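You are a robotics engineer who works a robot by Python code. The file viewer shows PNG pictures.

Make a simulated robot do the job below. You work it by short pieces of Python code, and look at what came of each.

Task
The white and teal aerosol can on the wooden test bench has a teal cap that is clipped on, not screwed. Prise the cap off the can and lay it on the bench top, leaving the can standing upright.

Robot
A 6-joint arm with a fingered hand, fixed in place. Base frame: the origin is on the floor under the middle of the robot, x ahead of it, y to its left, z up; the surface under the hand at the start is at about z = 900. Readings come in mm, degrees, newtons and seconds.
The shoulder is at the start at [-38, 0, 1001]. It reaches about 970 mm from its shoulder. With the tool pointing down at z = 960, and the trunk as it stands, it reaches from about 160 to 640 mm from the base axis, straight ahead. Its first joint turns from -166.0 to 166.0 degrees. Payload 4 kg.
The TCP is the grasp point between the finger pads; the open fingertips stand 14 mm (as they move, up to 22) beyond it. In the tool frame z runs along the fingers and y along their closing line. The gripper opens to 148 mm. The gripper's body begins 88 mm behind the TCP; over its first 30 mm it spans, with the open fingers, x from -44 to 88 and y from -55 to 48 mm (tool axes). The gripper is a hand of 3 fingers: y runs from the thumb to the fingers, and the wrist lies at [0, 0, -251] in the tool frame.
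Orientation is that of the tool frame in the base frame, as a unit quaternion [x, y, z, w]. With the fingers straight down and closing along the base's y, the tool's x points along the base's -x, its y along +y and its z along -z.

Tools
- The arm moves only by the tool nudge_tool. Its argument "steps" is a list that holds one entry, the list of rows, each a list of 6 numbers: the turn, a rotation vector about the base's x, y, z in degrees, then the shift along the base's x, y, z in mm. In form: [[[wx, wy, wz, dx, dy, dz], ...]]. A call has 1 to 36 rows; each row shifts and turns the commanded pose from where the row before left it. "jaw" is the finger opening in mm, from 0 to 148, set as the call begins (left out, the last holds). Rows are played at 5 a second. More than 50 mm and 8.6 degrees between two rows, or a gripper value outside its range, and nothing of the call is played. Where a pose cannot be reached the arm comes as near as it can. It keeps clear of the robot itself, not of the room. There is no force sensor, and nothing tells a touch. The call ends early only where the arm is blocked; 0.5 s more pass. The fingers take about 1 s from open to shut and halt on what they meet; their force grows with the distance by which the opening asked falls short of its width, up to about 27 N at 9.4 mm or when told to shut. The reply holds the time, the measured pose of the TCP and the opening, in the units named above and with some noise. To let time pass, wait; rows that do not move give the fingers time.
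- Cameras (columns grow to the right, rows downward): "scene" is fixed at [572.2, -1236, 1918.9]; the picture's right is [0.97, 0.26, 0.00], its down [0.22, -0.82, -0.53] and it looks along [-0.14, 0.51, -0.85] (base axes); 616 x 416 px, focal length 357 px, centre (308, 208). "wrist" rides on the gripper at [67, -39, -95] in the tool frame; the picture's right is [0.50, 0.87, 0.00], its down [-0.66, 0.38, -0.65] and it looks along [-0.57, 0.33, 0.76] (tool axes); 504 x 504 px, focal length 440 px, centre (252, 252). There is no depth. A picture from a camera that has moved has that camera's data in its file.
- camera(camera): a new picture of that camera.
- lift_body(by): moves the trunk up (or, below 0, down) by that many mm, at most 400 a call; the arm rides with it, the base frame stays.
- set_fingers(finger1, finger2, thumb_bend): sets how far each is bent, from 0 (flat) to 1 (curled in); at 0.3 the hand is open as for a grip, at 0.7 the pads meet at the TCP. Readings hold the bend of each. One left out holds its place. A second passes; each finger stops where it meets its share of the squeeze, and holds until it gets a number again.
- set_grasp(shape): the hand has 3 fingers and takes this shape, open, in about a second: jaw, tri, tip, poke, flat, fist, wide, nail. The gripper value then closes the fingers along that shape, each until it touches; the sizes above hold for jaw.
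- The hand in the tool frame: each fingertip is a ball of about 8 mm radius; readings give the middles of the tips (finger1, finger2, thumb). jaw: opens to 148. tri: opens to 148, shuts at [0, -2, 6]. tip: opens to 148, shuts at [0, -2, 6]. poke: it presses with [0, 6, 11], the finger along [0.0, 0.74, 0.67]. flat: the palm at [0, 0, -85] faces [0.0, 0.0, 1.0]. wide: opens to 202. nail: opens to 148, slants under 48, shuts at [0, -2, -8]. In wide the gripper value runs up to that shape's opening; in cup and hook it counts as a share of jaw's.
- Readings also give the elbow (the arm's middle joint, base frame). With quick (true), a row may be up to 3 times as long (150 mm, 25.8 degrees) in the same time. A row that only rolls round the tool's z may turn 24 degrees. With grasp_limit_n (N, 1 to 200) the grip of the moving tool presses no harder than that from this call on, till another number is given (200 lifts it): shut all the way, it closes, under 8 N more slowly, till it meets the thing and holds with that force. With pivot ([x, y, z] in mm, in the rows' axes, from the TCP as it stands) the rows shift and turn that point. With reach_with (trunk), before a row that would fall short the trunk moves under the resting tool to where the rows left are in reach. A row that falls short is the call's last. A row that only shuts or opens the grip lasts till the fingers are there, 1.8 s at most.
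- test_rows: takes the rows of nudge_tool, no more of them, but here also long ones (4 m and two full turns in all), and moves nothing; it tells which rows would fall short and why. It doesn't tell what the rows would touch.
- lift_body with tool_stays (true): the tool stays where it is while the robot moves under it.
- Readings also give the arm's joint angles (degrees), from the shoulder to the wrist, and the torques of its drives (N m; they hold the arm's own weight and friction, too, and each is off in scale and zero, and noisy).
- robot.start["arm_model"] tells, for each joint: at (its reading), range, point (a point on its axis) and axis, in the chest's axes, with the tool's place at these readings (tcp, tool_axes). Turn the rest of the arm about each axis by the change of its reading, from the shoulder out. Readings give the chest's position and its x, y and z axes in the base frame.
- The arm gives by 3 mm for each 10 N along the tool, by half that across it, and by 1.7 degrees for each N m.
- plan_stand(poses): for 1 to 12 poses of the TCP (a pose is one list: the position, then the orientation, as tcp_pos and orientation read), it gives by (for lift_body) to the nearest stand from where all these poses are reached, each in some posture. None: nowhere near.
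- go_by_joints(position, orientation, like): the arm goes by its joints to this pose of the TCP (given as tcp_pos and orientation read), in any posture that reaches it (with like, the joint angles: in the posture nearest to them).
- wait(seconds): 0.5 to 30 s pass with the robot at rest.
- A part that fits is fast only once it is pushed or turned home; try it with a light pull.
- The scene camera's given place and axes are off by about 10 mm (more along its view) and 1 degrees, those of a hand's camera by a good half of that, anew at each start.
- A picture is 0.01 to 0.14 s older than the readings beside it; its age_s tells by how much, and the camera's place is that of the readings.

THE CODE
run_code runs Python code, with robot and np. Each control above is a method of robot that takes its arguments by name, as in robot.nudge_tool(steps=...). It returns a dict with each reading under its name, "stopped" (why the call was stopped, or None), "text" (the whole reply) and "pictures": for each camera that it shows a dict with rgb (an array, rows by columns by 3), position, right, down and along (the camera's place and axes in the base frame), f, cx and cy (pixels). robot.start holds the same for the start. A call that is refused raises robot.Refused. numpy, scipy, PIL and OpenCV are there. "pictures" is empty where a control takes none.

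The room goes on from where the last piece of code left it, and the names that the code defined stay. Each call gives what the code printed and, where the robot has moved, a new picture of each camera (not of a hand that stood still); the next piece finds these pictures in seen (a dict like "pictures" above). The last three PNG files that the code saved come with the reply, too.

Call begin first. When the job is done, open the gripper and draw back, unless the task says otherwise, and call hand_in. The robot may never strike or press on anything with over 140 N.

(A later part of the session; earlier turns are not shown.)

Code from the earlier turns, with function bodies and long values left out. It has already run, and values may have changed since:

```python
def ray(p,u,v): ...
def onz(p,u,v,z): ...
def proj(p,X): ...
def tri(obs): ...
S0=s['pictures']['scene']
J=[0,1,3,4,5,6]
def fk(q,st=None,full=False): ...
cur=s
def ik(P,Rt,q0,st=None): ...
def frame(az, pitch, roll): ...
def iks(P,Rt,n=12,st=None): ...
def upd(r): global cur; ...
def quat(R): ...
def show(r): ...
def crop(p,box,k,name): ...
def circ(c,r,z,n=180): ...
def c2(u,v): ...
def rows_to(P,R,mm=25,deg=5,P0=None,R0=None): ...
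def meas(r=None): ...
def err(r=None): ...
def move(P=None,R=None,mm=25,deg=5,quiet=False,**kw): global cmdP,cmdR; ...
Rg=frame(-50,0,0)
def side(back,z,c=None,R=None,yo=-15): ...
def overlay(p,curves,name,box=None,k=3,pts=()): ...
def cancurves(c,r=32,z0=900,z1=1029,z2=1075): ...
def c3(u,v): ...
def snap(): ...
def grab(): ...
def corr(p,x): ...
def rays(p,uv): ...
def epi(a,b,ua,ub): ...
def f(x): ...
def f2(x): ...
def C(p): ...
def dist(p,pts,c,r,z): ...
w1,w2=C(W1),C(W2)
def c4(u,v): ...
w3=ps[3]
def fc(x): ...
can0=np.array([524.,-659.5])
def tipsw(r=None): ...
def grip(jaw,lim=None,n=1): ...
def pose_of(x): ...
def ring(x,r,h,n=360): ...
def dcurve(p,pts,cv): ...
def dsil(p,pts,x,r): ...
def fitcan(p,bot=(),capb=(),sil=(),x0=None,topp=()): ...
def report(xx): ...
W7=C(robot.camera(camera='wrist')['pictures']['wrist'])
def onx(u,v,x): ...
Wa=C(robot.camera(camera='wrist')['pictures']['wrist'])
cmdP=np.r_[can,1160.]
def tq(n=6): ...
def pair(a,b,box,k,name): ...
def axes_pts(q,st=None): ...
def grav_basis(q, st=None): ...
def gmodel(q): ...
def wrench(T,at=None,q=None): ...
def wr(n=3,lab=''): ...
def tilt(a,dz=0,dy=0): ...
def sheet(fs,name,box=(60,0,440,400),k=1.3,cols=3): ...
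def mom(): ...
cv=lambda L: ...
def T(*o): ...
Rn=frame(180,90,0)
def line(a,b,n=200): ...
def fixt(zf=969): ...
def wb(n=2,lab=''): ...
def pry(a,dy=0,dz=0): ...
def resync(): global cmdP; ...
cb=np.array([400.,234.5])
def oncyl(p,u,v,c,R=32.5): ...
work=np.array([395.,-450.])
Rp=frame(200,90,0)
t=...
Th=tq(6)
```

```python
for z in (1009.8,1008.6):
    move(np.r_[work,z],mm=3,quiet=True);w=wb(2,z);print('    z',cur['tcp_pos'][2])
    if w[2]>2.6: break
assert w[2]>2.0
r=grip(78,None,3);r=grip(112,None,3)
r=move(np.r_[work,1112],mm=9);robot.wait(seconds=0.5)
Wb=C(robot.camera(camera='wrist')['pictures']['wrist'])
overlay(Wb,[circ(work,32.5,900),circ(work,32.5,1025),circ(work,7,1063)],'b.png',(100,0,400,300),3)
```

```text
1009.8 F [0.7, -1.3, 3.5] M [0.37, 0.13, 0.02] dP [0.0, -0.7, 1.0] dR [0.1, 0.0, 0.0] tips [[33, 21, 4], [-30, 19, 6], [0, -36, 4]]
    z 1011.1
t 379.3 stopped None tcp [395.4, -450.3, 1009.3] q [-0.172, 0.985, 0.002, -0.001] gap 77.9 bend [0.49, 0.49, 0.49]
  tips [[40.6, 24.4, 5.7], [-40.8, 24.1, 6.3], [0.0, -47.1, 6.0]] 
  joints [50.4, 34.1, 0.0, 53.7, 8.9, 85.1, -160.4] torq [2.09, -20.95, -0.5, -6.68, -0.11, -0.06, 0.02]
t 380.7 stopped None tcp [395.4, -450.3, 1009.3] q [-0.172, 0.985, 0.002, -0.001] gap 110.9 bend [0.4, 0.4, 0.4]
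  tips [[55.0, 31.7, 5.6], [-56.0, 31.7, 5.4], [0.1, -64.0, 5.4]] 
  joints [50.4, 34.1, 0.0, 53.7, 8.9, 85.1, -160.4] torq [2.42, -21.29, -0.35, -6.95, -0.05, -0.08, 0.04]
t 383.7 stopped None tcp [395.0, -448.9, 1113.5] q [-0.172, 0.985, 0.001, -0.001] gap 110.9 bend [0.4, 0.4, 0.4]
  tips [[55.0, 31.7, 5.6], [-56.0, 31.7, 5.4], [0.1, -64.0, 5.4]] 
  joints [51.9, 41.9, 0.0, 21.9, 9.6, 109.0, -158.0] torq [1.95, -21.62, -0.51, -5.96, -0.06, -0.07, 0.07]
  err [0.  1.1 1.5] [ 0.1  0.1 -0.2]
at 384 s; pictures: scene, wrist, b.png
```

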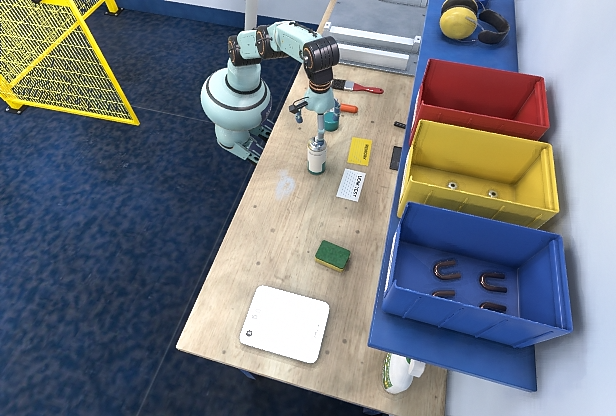

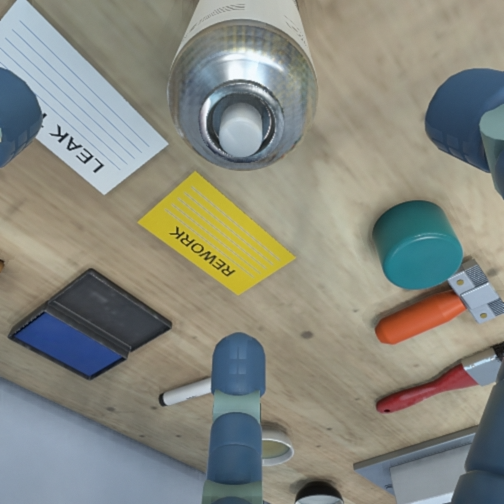

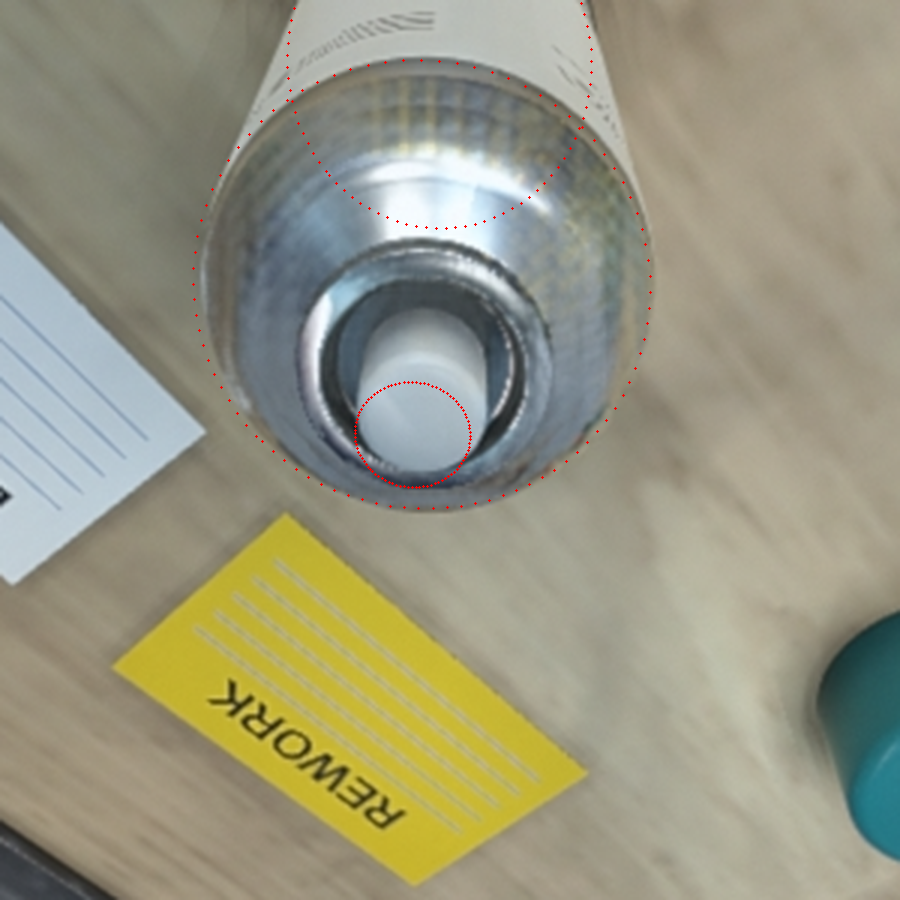

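```python
can=np.array([395.5,-449.3])
r=move([370,-420,1130],mm=12,quiet=True)
r=move([350,-400,1170],mm=12,quiet=True)
for al in (120,35,-50):
    t=robot.test_rows(steps=[rows_to(cmdP,frame(al,90,0),25,8)])['text'];assert 'every row' in t,t
    r=move(cmdP,frame(al,90,0),25,8,quiet=True);print(r['joint angles'])
P=np.array([345,-410,1170.]);Rt=frame(-50,8,0)
q,e=ik(P,Rt,[53,-10,0,125,-10,-25,110]);print(q,e)
for a in np.linspace(0,1,9):
    qq=np.array(cur['joint angles'])*(1-a)+a*q;p,R=fk(qq);print(p,min((p+R@np.array(t))[2] for t in cur['fingertips']).round())
```

```text
[53.4, 25.1, 0.0, 42.8, 9.6, 105.2, -80.1]
[53.2, 24.7, 0.0, 43.6, 9.2, 104.6, 4.7]
[53.2, 25.0, 0.0, 43.0, 9.0, 105.0, 89.6]
[ 50.8 -11.6   0.  130.1  -3.  -27.8 101.3] 3.27121053096674e-13
[ 349.3 -400.6 1170.6] 1165.0
[ 365.4 -429.2 1155.7] 1141.0
[ 376.  -453.3 1145.8] 1122.0
[ 381.6 -470.8 1141. ] 1109.0
[ 382.7 -479.9 1140.7] 1101.0
[ 379.7 -479.1 1144.4] 1098.0
[ 372.6 -467.5 1151.1] 1100.0
[ 361.3 -444.4 1160. ] 1105.0
[ 345. -410. 1170.] 1114.0
at 394 s; pictures: scene, wrist
```

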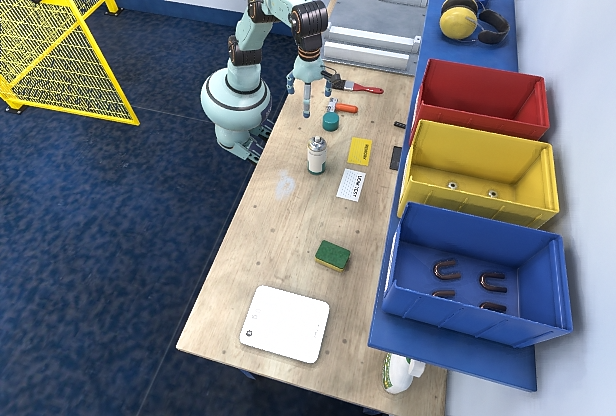

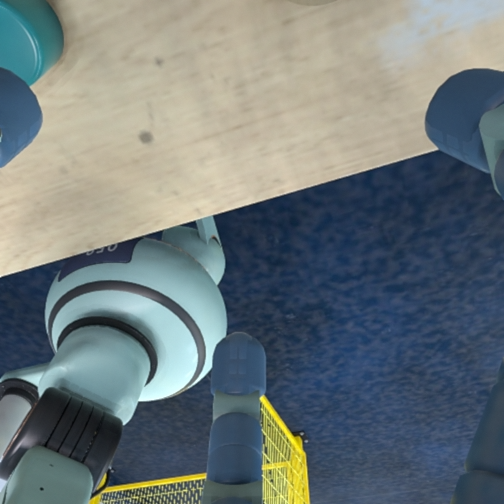

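```python
P=np.array([345,-410,1220.]);Rt=frame(-50,4,0)
q,e=ik(P,Rt,[53,-10,0,125,-10,-25,110]);print(q,e)
print(min(min((fk(np.array(cur['joint angles'])*(1-a)+a*q)[0]+fk(np.array(cur['joint angles'])*(1-a)+a*q)[1]@np.array(t))[2] for t in cur['fingertips']) for a in np.linspace(0,1,15)))
r=upd(robot.go_by_joints(position=P.tolist(),orientation=quat(Rt),like=q.tolist()));show(r)
cmdP,cmdR=P.copy(),Rt.copy()
Pp=side(62,1000,yo=-15)
t=robot.test_rows(steps=[rows_to(side(62,1180,yo=-15),Rg)+rows_to(Pp,Rg,P0=side(62,1180,yo=-15),R0=Rg)+rows_to(side(50,984,yo=-15),Rg,P0=Pp,R0=Rg)])['text'];print(t);assert 'every row' in t
r=move(side(62,1180,yo=-15),Rg,mm=15,jaw=135,quiet=True)
r=move(Pp,Rg,mm=15);robot.wait(seconds=0.5)
Wb=C(robot.camera(camera='wrist')['pictures']['wrist'])
overlay(Wb,[circ(can,33,900),circ(can,32.5,1025)],'a.png',None,2,pts=tipsw())
```

```text
[ 51.8 -14.4   0.  126.8  -4.2 -25.8 102.5] 2.5932218670062667e-13
1126.6420086396624
t 397.5 stopped None tcp [344.6, -411.5, 1219.5] q [0.664, -0.309, 0.618, 0.288] gap 110.9 bend [0.4, 0.4, 0.4]
  tips [[55.0, 31.7, 5.6], [-56.0, 31.7, 5.4], [0.1, -64.0, 5.4]] 
  joints [52.0, -14.4, 0.0, 126.7, -4.8, -25.6, 103.1] torq [0.52, -5.53, -0.4, -7.89, 0.01, -0.94, 0.08]
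every row is in reach
fingertips at the last pose, as now bent (base frame): [[331.0, -446.0, 1039.0], [331.0, -446.0, 928.0], [405.0, -384.0, 984.0]]
t 401.3 stopped None tcp [344.5, -411.1, 999.5] q [0.64, -0.298, 0.642, 0.298] gap 134.3 bend [0.34, 0.33, 0.34]
  tips [[65.6, 38.1, 6.2], [-64.7, 38.0, 6.3], [0.5, -75.7, 6.4]] 
  joints [45.4, 16.5, 0.0, 141.5, 5.3, -75.5, 96.8] torq [1.03, -13.18, -0.62, -4.09, 0.09, -0.97, 0.12]
  err [ 0.3  0.3 -0.5] [-0.1 -0.1  0.1]
at 402 s; pictures: scene, wrist, a.png
```

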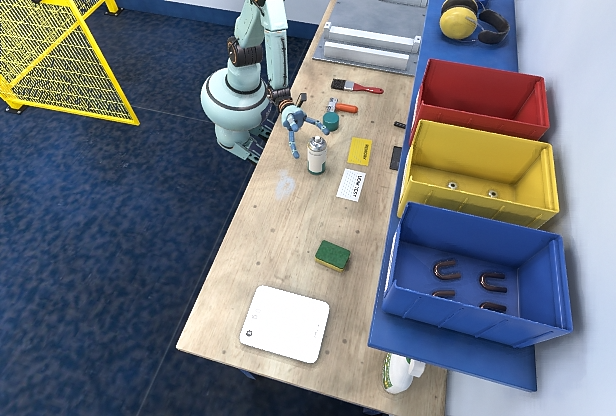

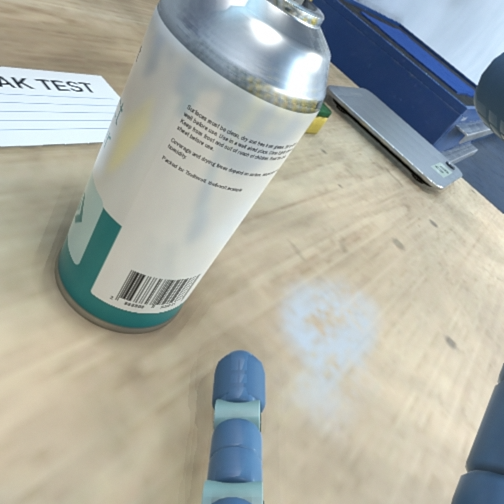

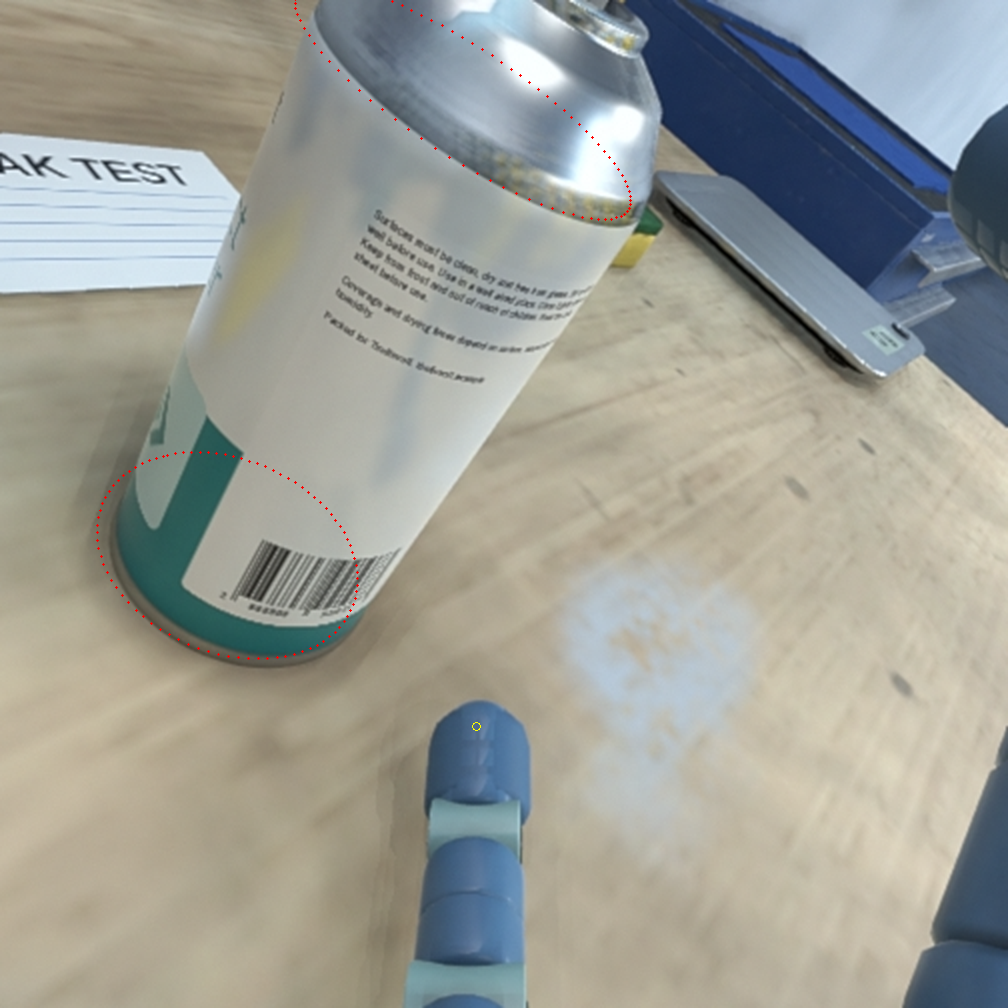

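```python
can=np.array([393.3,-450.3])
r=move(side(50,984,yo=-14),Rg,mm=7,quiet=True)
r=move(side(-36,984,yo=-14),Rg,mm=6)
r=grip(108,200,3)
r=move(side(-40,976,yo=-13.5),Rg,mm=3,quiet=True)
for j in (80,55,0): r=grip(j,None,3)
r=upd(robot.wait(seconds=1));Wc=C(robot.camera(camera='wrist')['pictures']['wrist']);zg=cur['tcp_pos'][2]
r=move(cmdP+[0,0,18],mm=3);r=upd(robot.wait(seconds=1.5));show(r)
W9=C(robot.camera(camera='wrist')['pictures']['wrist'])
crop(W9,(0,0,504,504),2.5,'a.png');crop(robot.camera(camera='scene')['pictures']['scene'],(270,90,370,200),9,'b.png')
```

```text
t 406.2 stopped None tcp [406.6, -485.7, 984.4] q [0.64, -0.299, 0.642, 0.299] gap 134.3 bend [0.34, 0.33, 0.34]
  tips [[65.6, 38.1, 6.2], [-64.7, 38.0, 6.3], [0.5, -75.7, 6.4]] 
  joints [46.4, 26.3, 0.0, 123.5, 4.5, -67.2, 96.5] torq [1.11, -15.94, -0.3, -4.86, 0.14, -1.0, -0.01]
  err [0.9 1.2 0.4] [-0.1 -0.1 -0. ]
t 407.6 stopped None tcp [406.7, -485.7, 984.3] q [0.64, -0.299, 0.642, 0.298] gap 107.2 bend [0.41, 0.41, 0.41]
  tips [[53.2, 31.1, 6.4], [-53.8, 31.3, 6.3], [-0.2, -61.9, 6.1]] 
  joints [46.4, 26.3, 0.0, 123.5, 4.5, -67.2, 96.5] torq [1.63, -16.43, -0.4, -4.13, 0.05, -1.1, 0.05]
t 410.1 stopped None tcp [408.5, -489.9, 976.5] q [0.641, -0.299, 0.641, 0.299] gap 79.3 bend [0.49, 0.49, 0.49]
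  tips [[40.7, 22.9, 6.2], [-40.8, 24.1, 5.2], [0.4, -48.2, 5.7]] 
  joints [46.3, 27.8, 0.0, 122.6, 4.6, -67.8, 96.5] torq [1.76, -16.88, -0.43, -4.54, 0.09, -1.05, 0.04]
t 411.8 stopped None tcp [408.6, -489.9, 976.5] q [0.641, -0.298, 0.641, 0.298] gap 52.3 bend [0.58, 0.58, 0.55]
  tips [[25.2, 17.1, 4.7], [-25.0, 16.6, 4.4], [-1.1, -33.7, 6.3]] 
  joints [46.3, 27.8, 0.0, 122.6, 4.5, -67.8, 96.5] torq [1.63, -16.63, -0.78, -4.24, 0.22, -1.1, -0.03]
t 412.9 stopped None tcp [408.4, -489.6, 976.5] q [0.641, -0.299, 0.641, 0.299] gap 81.1 bend [0.72, 0.72, 0.58]
  tips [[6.1, 9.6, -4.3], [-5.3, 8.6, -4.8], [0.0, -24.9, 0.4]] 
  joints [46.3, 27.8, 0.0, 122.6, 4.5, -67.8, 96.5] torq [1.38, -16.86, -0.56, -4.7, 0.05, -0.99, 0.03]
t 415.6 stopped None tcp [409.1, -490.0, 993.7] q [0.641, -0.3, 0.641, 0.298] gap 79.6 bend [0.72, 0.72, 0.58]
  tips [[5.8, 8.2, -3.6], [-7.0, 9.2, -4.2], [-0.1, -25.6, 0.3]] 
  joints [46.6, 25.4, 0.0, 122.6, 4.3, -65.3, 96.5] torq [1.56, -18.98, -0.21, -5.94, 0.11, -1.57, 0.14]
  err [ 0.4 -0.4 -0.3] [ 0.1 -0.1 -0. ]
t 417.1 stopped None tcp [409.1, -490.0, 993.7] q [0.641, -0.299, 0.641, 0.297] gap 79.7 bend [0.72, 0.72, 0.58]
  tips [[5.8, 8.2, -3.6], [-7.0, 9.2, -4.2], [-0.1, -25.6, 0.3]] 
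  joints [46.6, 25.4, 0.0, 122.6, 4.3, -65.3, 96.5] torq [2.02, -18.52, -0.31, -5.78, 0.09, -1.66, 0.08]
at 417 s; pictures: scene, wrist, a.png, b.png
```

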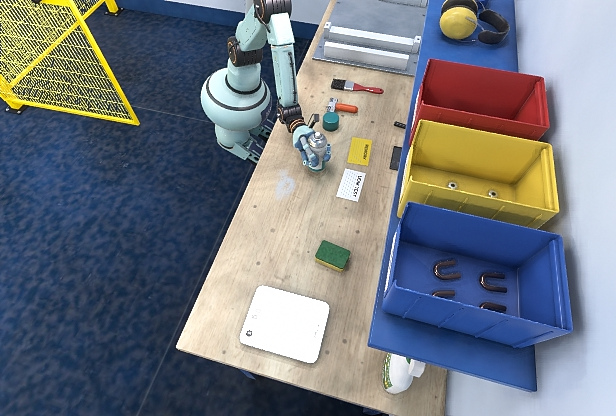

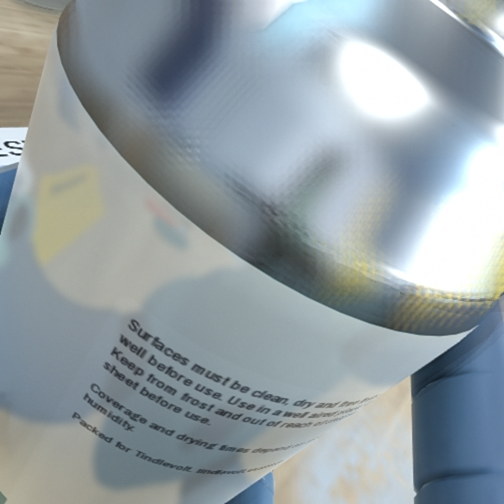

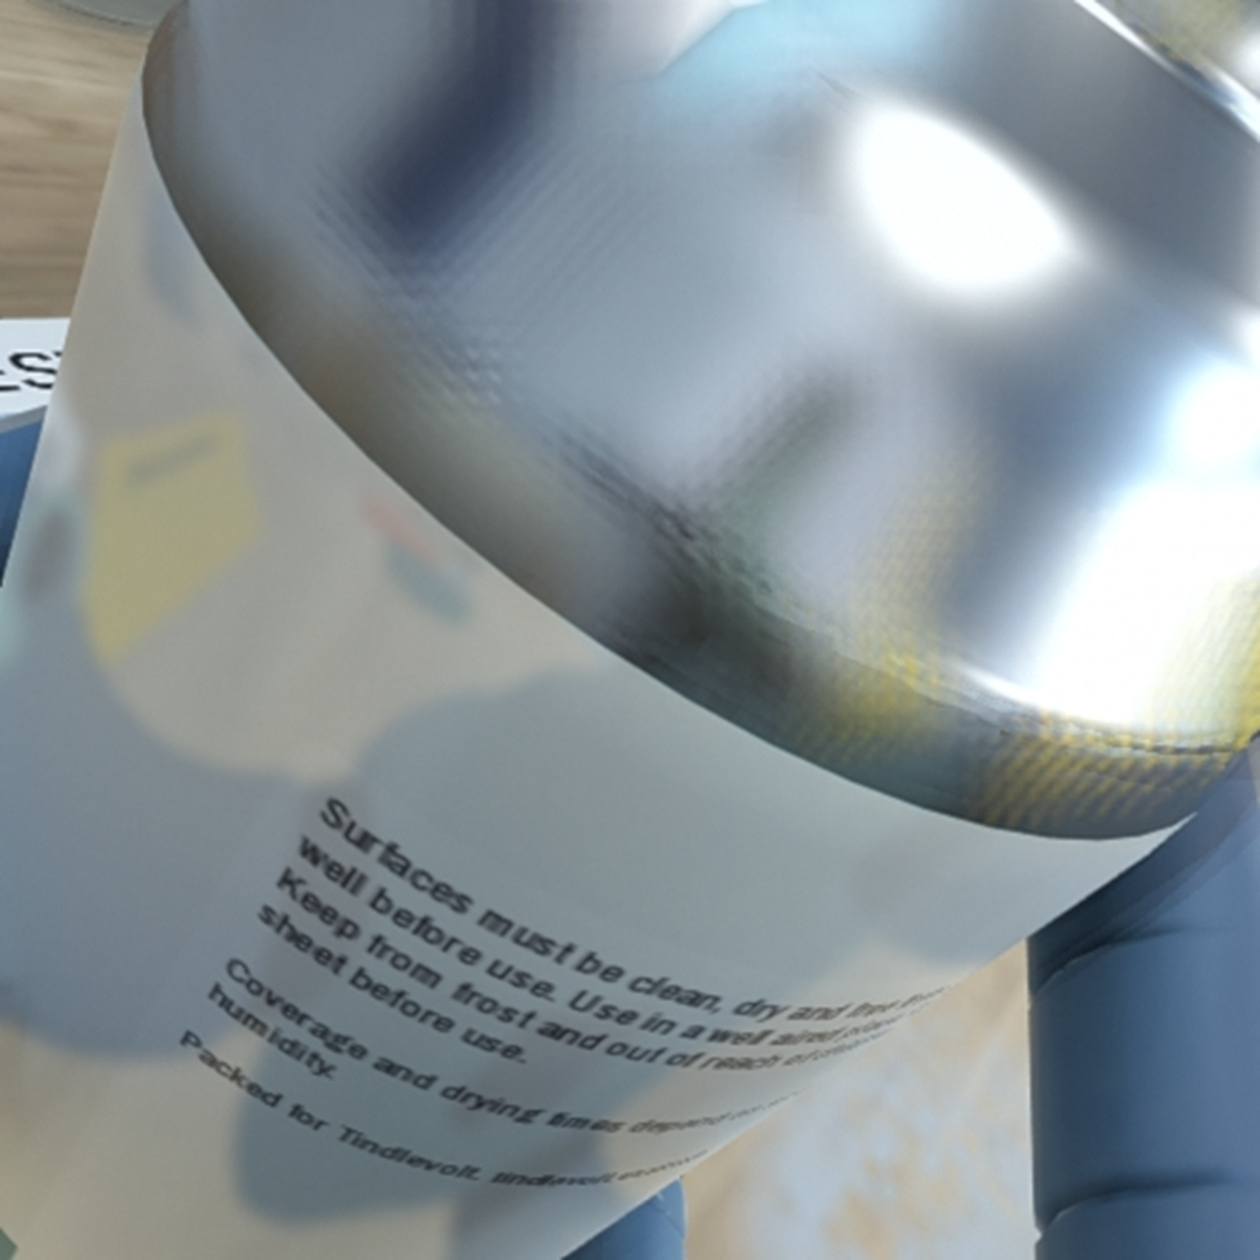

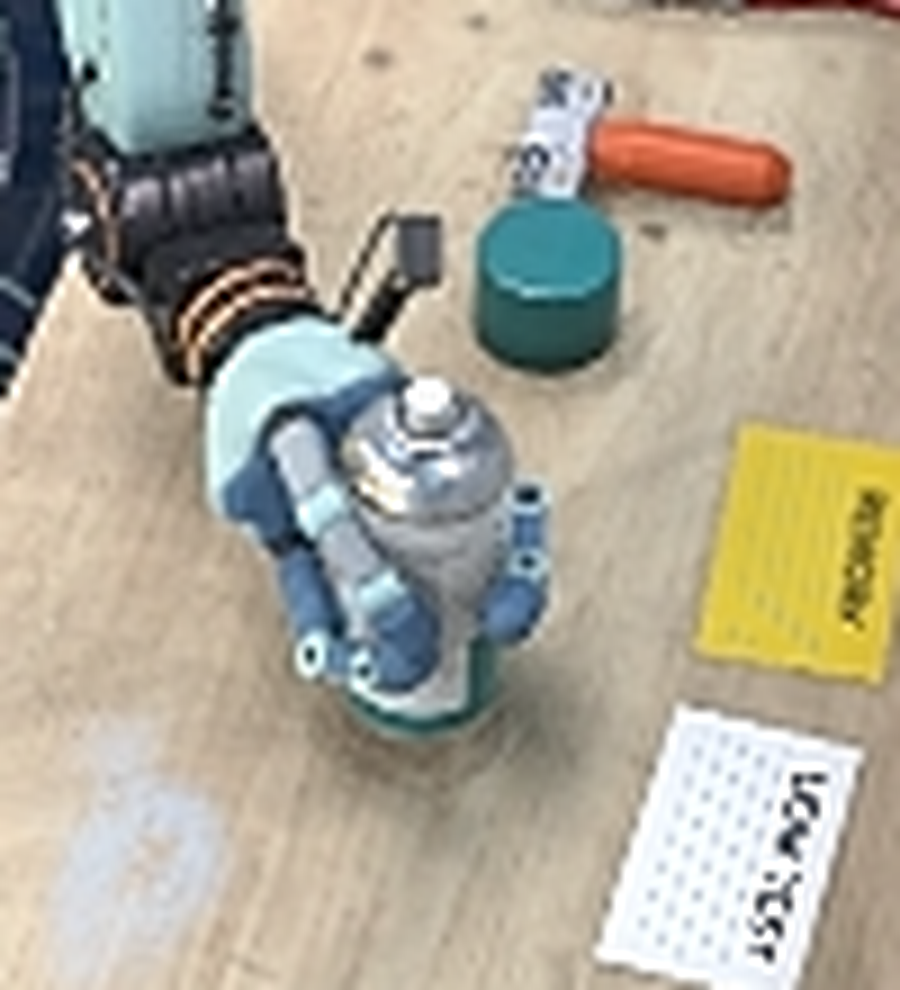

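```python
print('sponge foot',[onz(W7,u/2.5,v/2.5,900).round(0) for u,v in ((560,525),(630,617),(740,597))])
goal=can0+np.array([-4,8.])
Pg=side(-43,994,goal,yo=-13.3);print(Pg,'open lower tip',Pg+Rg@np.array([-60,35,6])+[0,0,-18])
t=robot.test_rows(steps=[rows_to(Pg,Rg,15)])['text'];print(t);assert 'every row' in t
r=move(Pg+[0,0,6],mm=12)
Th=tq(4);bias=Th[J]-gmodel(cur['joint angles']);e0=err()
for z in (986,981,979,977.5,976,974.5,973):
    move(np.r_[Pg[:2],z],mm=3.5,quiet=True);w=wb(2,z);print('    z',cur['tcp_pos'][2],cur['joint torques'][5])
    if cur['joint torques'][5]>-1.2: break
```

```text
sponge foot [array([ 528., -753.,  900.]), array([ 490., -747.,  900.]), array([ 481., -802.,  900.])]
[ 537.5 -693.   994. ] open lower tip [ 514.5 -720.1  916. ]
every row is in reach
fingertips at the last pose, as now bent (base frame): [[529.0, -696.0, 1000.0], [529.0, -697.0, 987.0], [558.0, -678.0, 994.0]]
t 421.7 stopped None tcp [535.1, -694.0, 998.7] q [0.641, -0.299, 0.641, 0.298] gap 79.6 bend [0.72, 0.72, 0.58]
  tips [[6.0, 8.1, -3.3], [-7.0, 9.2, -4.2], [-0.1, -25.6, 0.3]] 
  joints [51.1, 52.1, 0.0, 64.4, -1.1, -33.7, 99.8] torq [3.23, -27.76, -0.41, -8.45, 0.16, -1.67, 0.15]
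  err [-2.4 -1.  -1.3] [ 0.1 -0.   0.1]
986 F [-0.6, 0.4, 0.2] M [0.11, 0.01, 0.2] dP [1.2, -0.4, 1.8] dR [-0.1, 0.0, -0.1] tips [[6, 9, -4], [-7, 9, -4], [0, -27, 3]]
    z 986.7 -1.65
981 F [-1.0, 0.9, 0.2] M [0.06, 0.01, 0.07] dP [2.0, -0.1, -0.3] dR [0.1, -0.0, -0.1] tips [[6, 9, -4], [-7, 9, -4], [0, -27, 3]]
    z 979.6 -1.64
979 F [-0.3, -0.3, -0.0] M [-0.03, -0.03, 0.09] dP [2.0, -0.3, 1.2] dR [-0.1, 0.0, 0.1] tips [[6, 9, -4], [-7, 9, -4], [0, -27, 3]]
    z 979.1 -1.62
977.5 F [-0.7, 0.6, -0.1] M [-0.01, -0.06, 0.1] dP [1.7, -0.9, -0.3] dR [0.0, 0.0, 0.0] tips [[6, 9, -4], [-7, 9, -4], [0, -27, 3]]
    z 976.1 -1.6
976 F [-1.9, 1.9, 2.2] M [0.13, 0.08, 0.17] dP [1.8, -1.1, 0.7] dR [0.1, -0.0, -0.1] tips [[6, 9, -4], [-7, 9, -4], [0, -27, 3]]
    z 975.6 -1.2
974.5 F [-2.9, 1.2, 5.9] M [0.21, 0.19, -0.16] dP [1.6, 0.5, 2.5] dR [0.1, 0.0, -0.1] tips [[6, 9, -4], [-6, 8, -4], [0, -27, 2]]
    z 975.9 -0.58
at 434 s; pictures: scene, wrist
```

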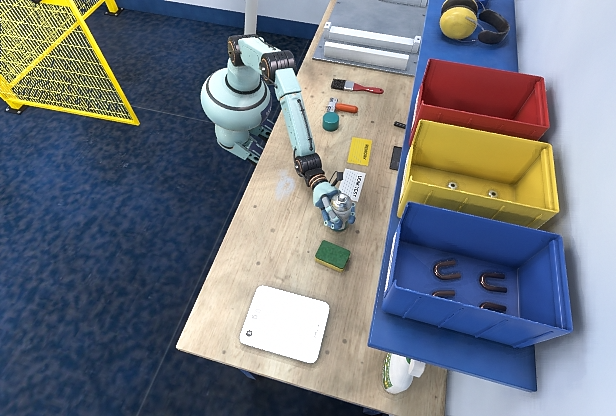

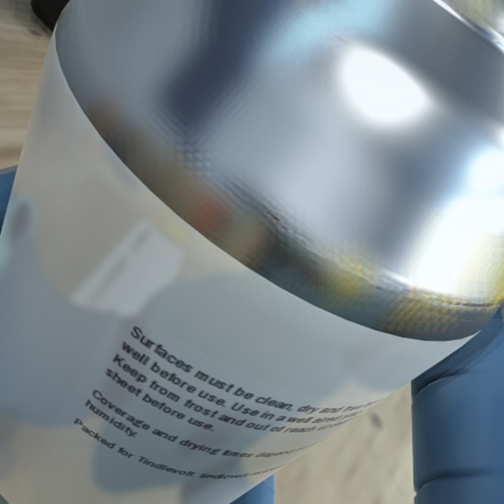

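```python
r=move(cmdP+[0,0,1.5],mm=2,quiet=True)
for j in (55,85,108): r=grip(j,None,3)
r=move(cmdP+[0,0,8],mm=3,quiet=True)
r=grip(135,None,3)
r=move(cmdP-cmdR[:,2]*110+[0,0,3],mm=7,quiet=True)
r=move([380,-500,1110],frame(-50,5,20),mm=15,jaw=148)
r=upd(robot.wait(seconds=2))
We=C(robot.camera(camera='wrist')['pictures']['wrist']);Se=robot.camera(camera='scene')['pictures']['scene']
overlay(We,[circ(can0,33,900),circ(can0,32.5,1025)],'a.png',None,2.2)
pair(S0,Se,(230,0,440,370),3.6,'b.png')
```

```text
t 434.9 stopped None tcp [536.8, -693.6, 976.0] q [0.641, -0.3, 0.641, 0.298] gap 75.4 bend [0.72, 0.72, 0.58]
  tips [[5.7, 9.1, -3.6], [-5.7, 8.2, -4.1], [0.1, -26.1, 2.4]] 
  joints [50.8, 54.3, 0.0, 64.0, -0.4, -35.4, 99.3] torq [2.2, -24.29, -0.44, -6.9, 0.03, -0.89, 0.04]
t 436.1 stopped None tcp [536.8, -693.5, 975.9] q [0.642, -0.301, 0.64, 0.297] gap 86.0 bend [0.47, 0.47, 0.47]
  tips [[43.4, 25.2, 6.4], [-43.9, 26.3, 5.8], [-0.3, -51.7, 6.6]] 
  joints [50.8, 54.2, 0.0, 64.1, -0.4, -35.3, 99.3] torq [2.61, -25.2, -0.33, -7.27, 0.11, -1.0, 0.04]
t 437.5 stopped None tcp [536.8, -693.5, 975.9] q [0.642, -0.3, 0.64, 0.297] gap 107.3 bend [0.41, 0.41, 0.41]
  tips [[54.4, 30.5, 6.5], [-53.7, 30.9, 6.3], [0.2, -61.0, 5.7]] 
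  joints [50.8, 54.2, 0.0, 64.1, -0.4, -35.3, 99.3] torq [2.84, -25.26, -0.37, -7.18, 0.03, -1.03, 0.05]
t 439.8 stopped None tcp [538.0, -692.7, 984.7] q [0.642, -0.3, 0.64, 0.297] gap 134.6 bend [0.33, 0.34, 0.34]
  tips [[65.7, 38.2, 6.0], [-64.7, 37.6, 5.3], [-0.4, -76.0, 6.6]] 
  joints [50.8, 53.4, 0.0, 64.3, -0.4, -34.7, 99.3] torq [3.2, -24.95, -0.47, -6.97, 0.09, -1.08, 0.05]
t 446.6 stopped None tcp [379.2, -499.3, 1110.8] q [0.604, -0.423, 0.653, 0.173] gap 148.0 bend [0.3, 0.3, 0.3]
  tips [[70.9, 41.0, 5.5], [-71.9, 40.5, 5.5], [-0.1, -81.5, 5.6]] 
  joints [54.1, 7.8, 0.0, 120.7, -6.8, -41.0, 124.1] torq [1.19, -12.6, -0.32, -6.46, 0.03, -0.96, 0.02]
  err [-0.8  0.7  0.8] [ 0.1 -0.1  0.1]
at 449 s; pictures: scene, wrist, a.png, b.png
```

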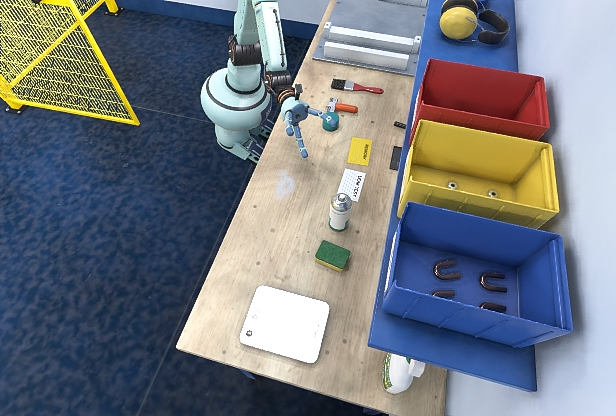

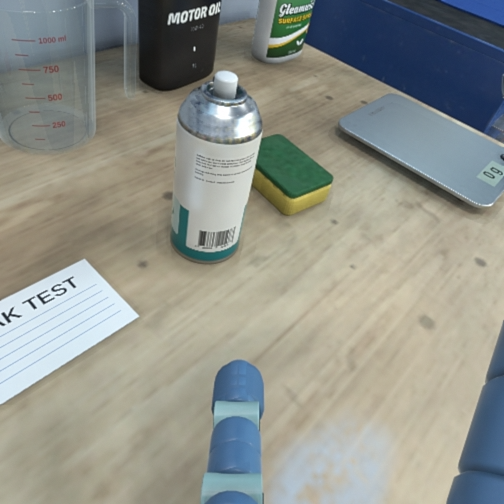

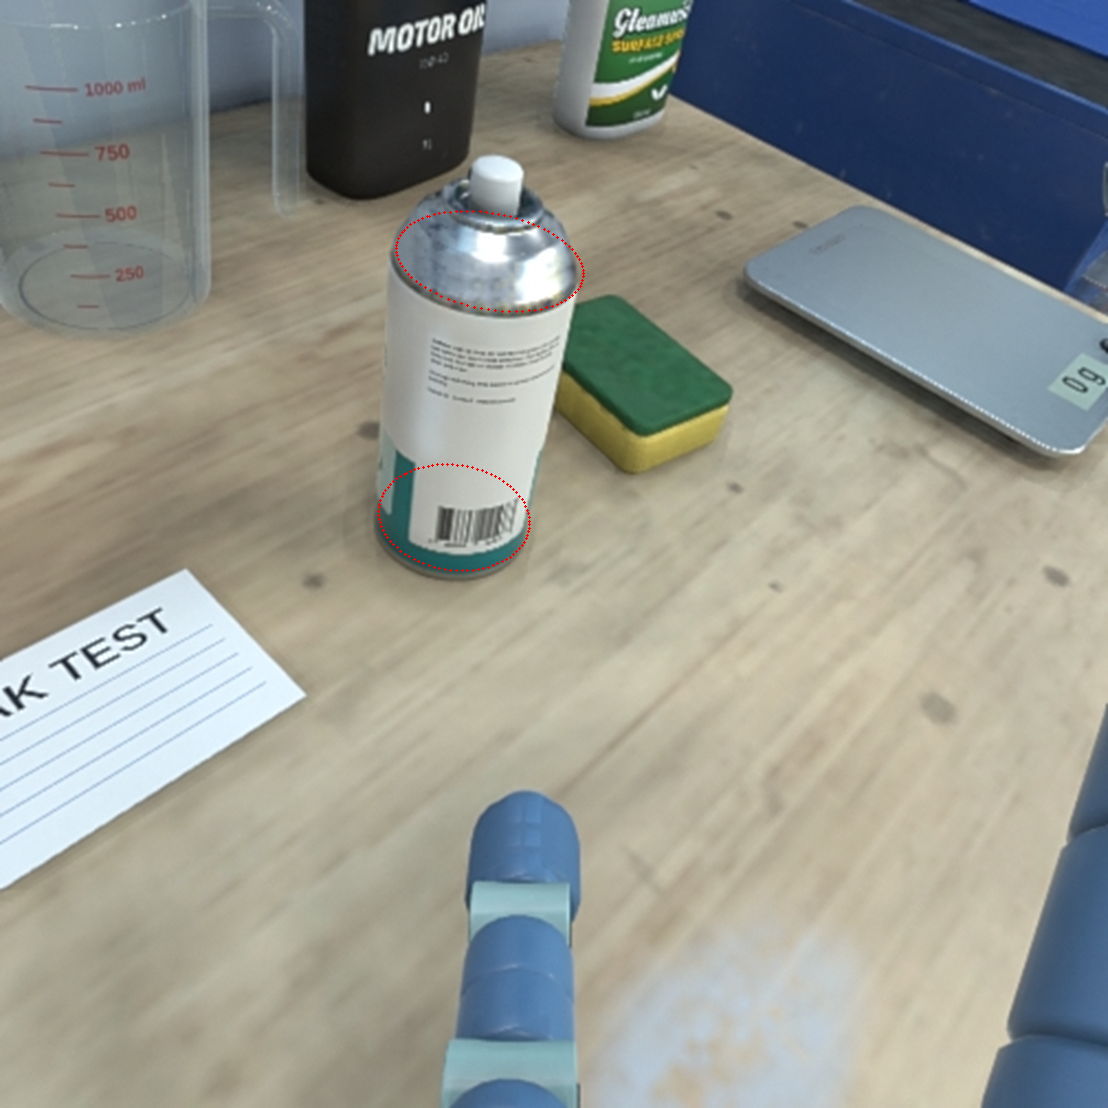

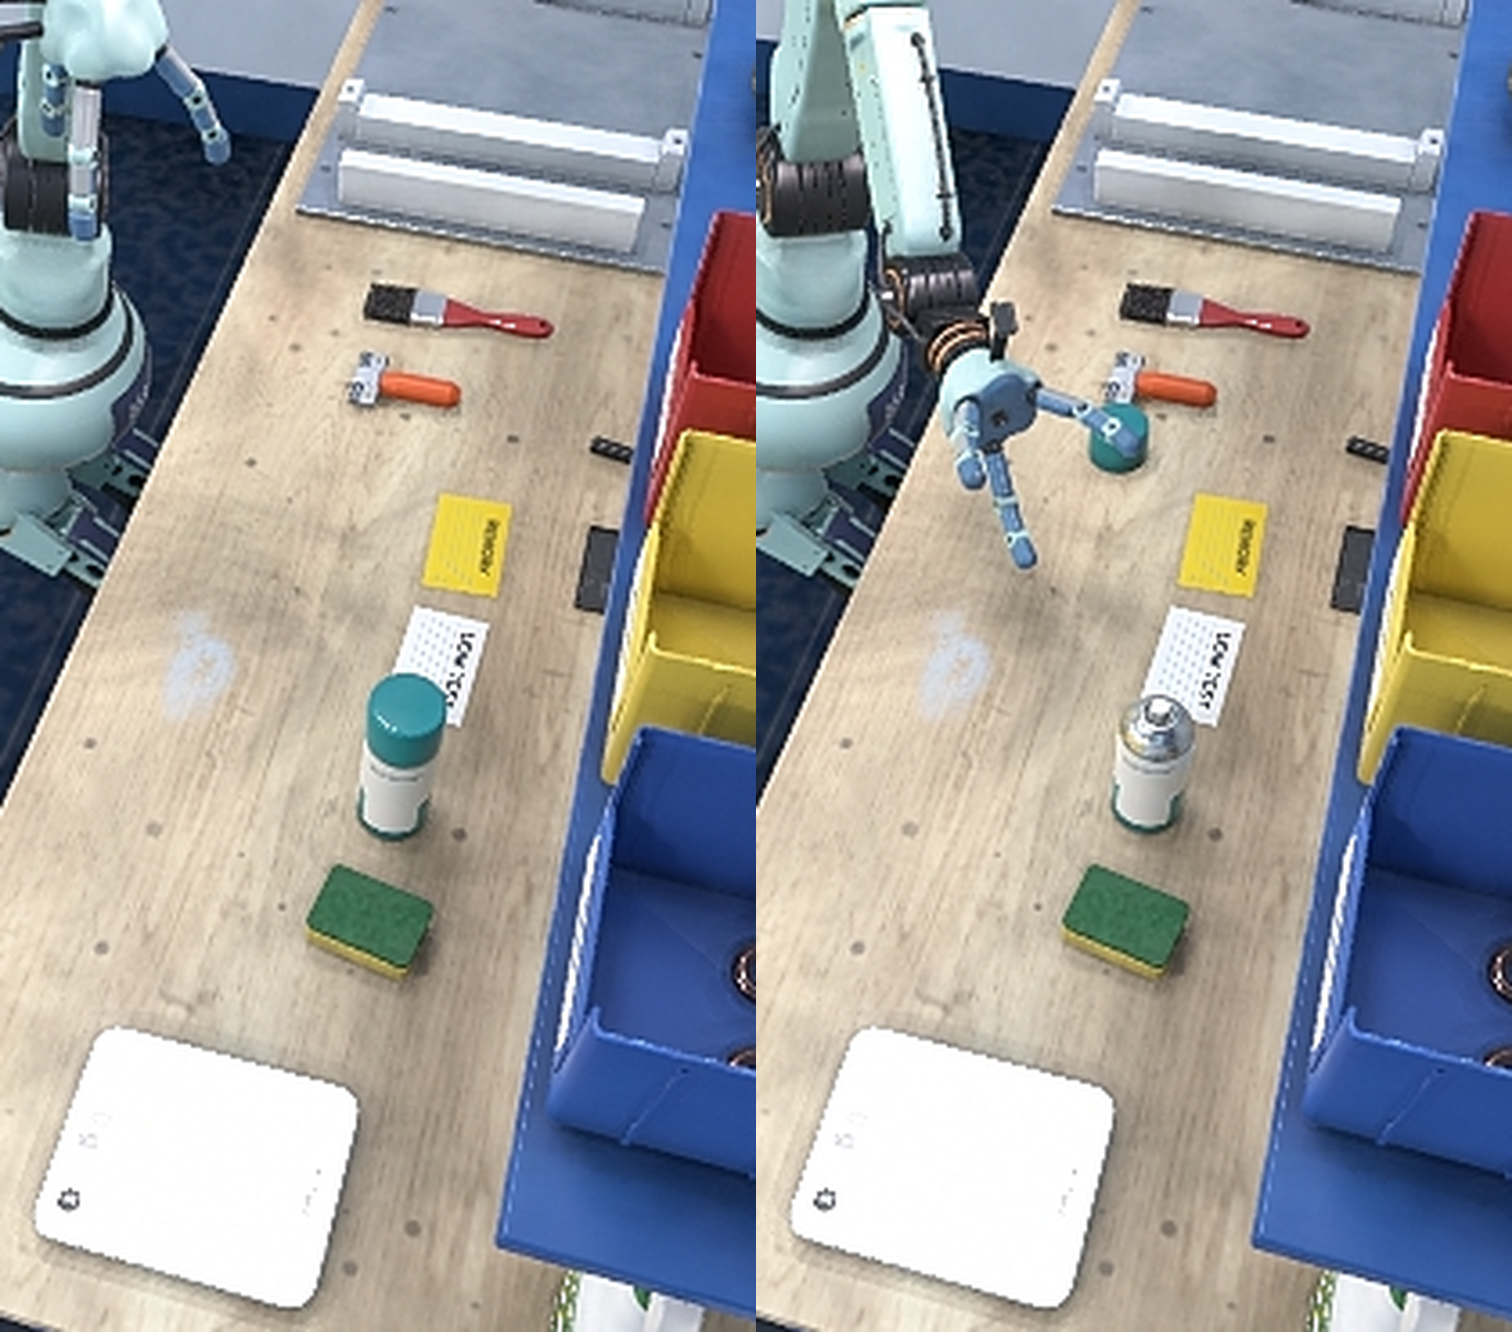

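Request:
hand_in()

```text
Handed in.
```

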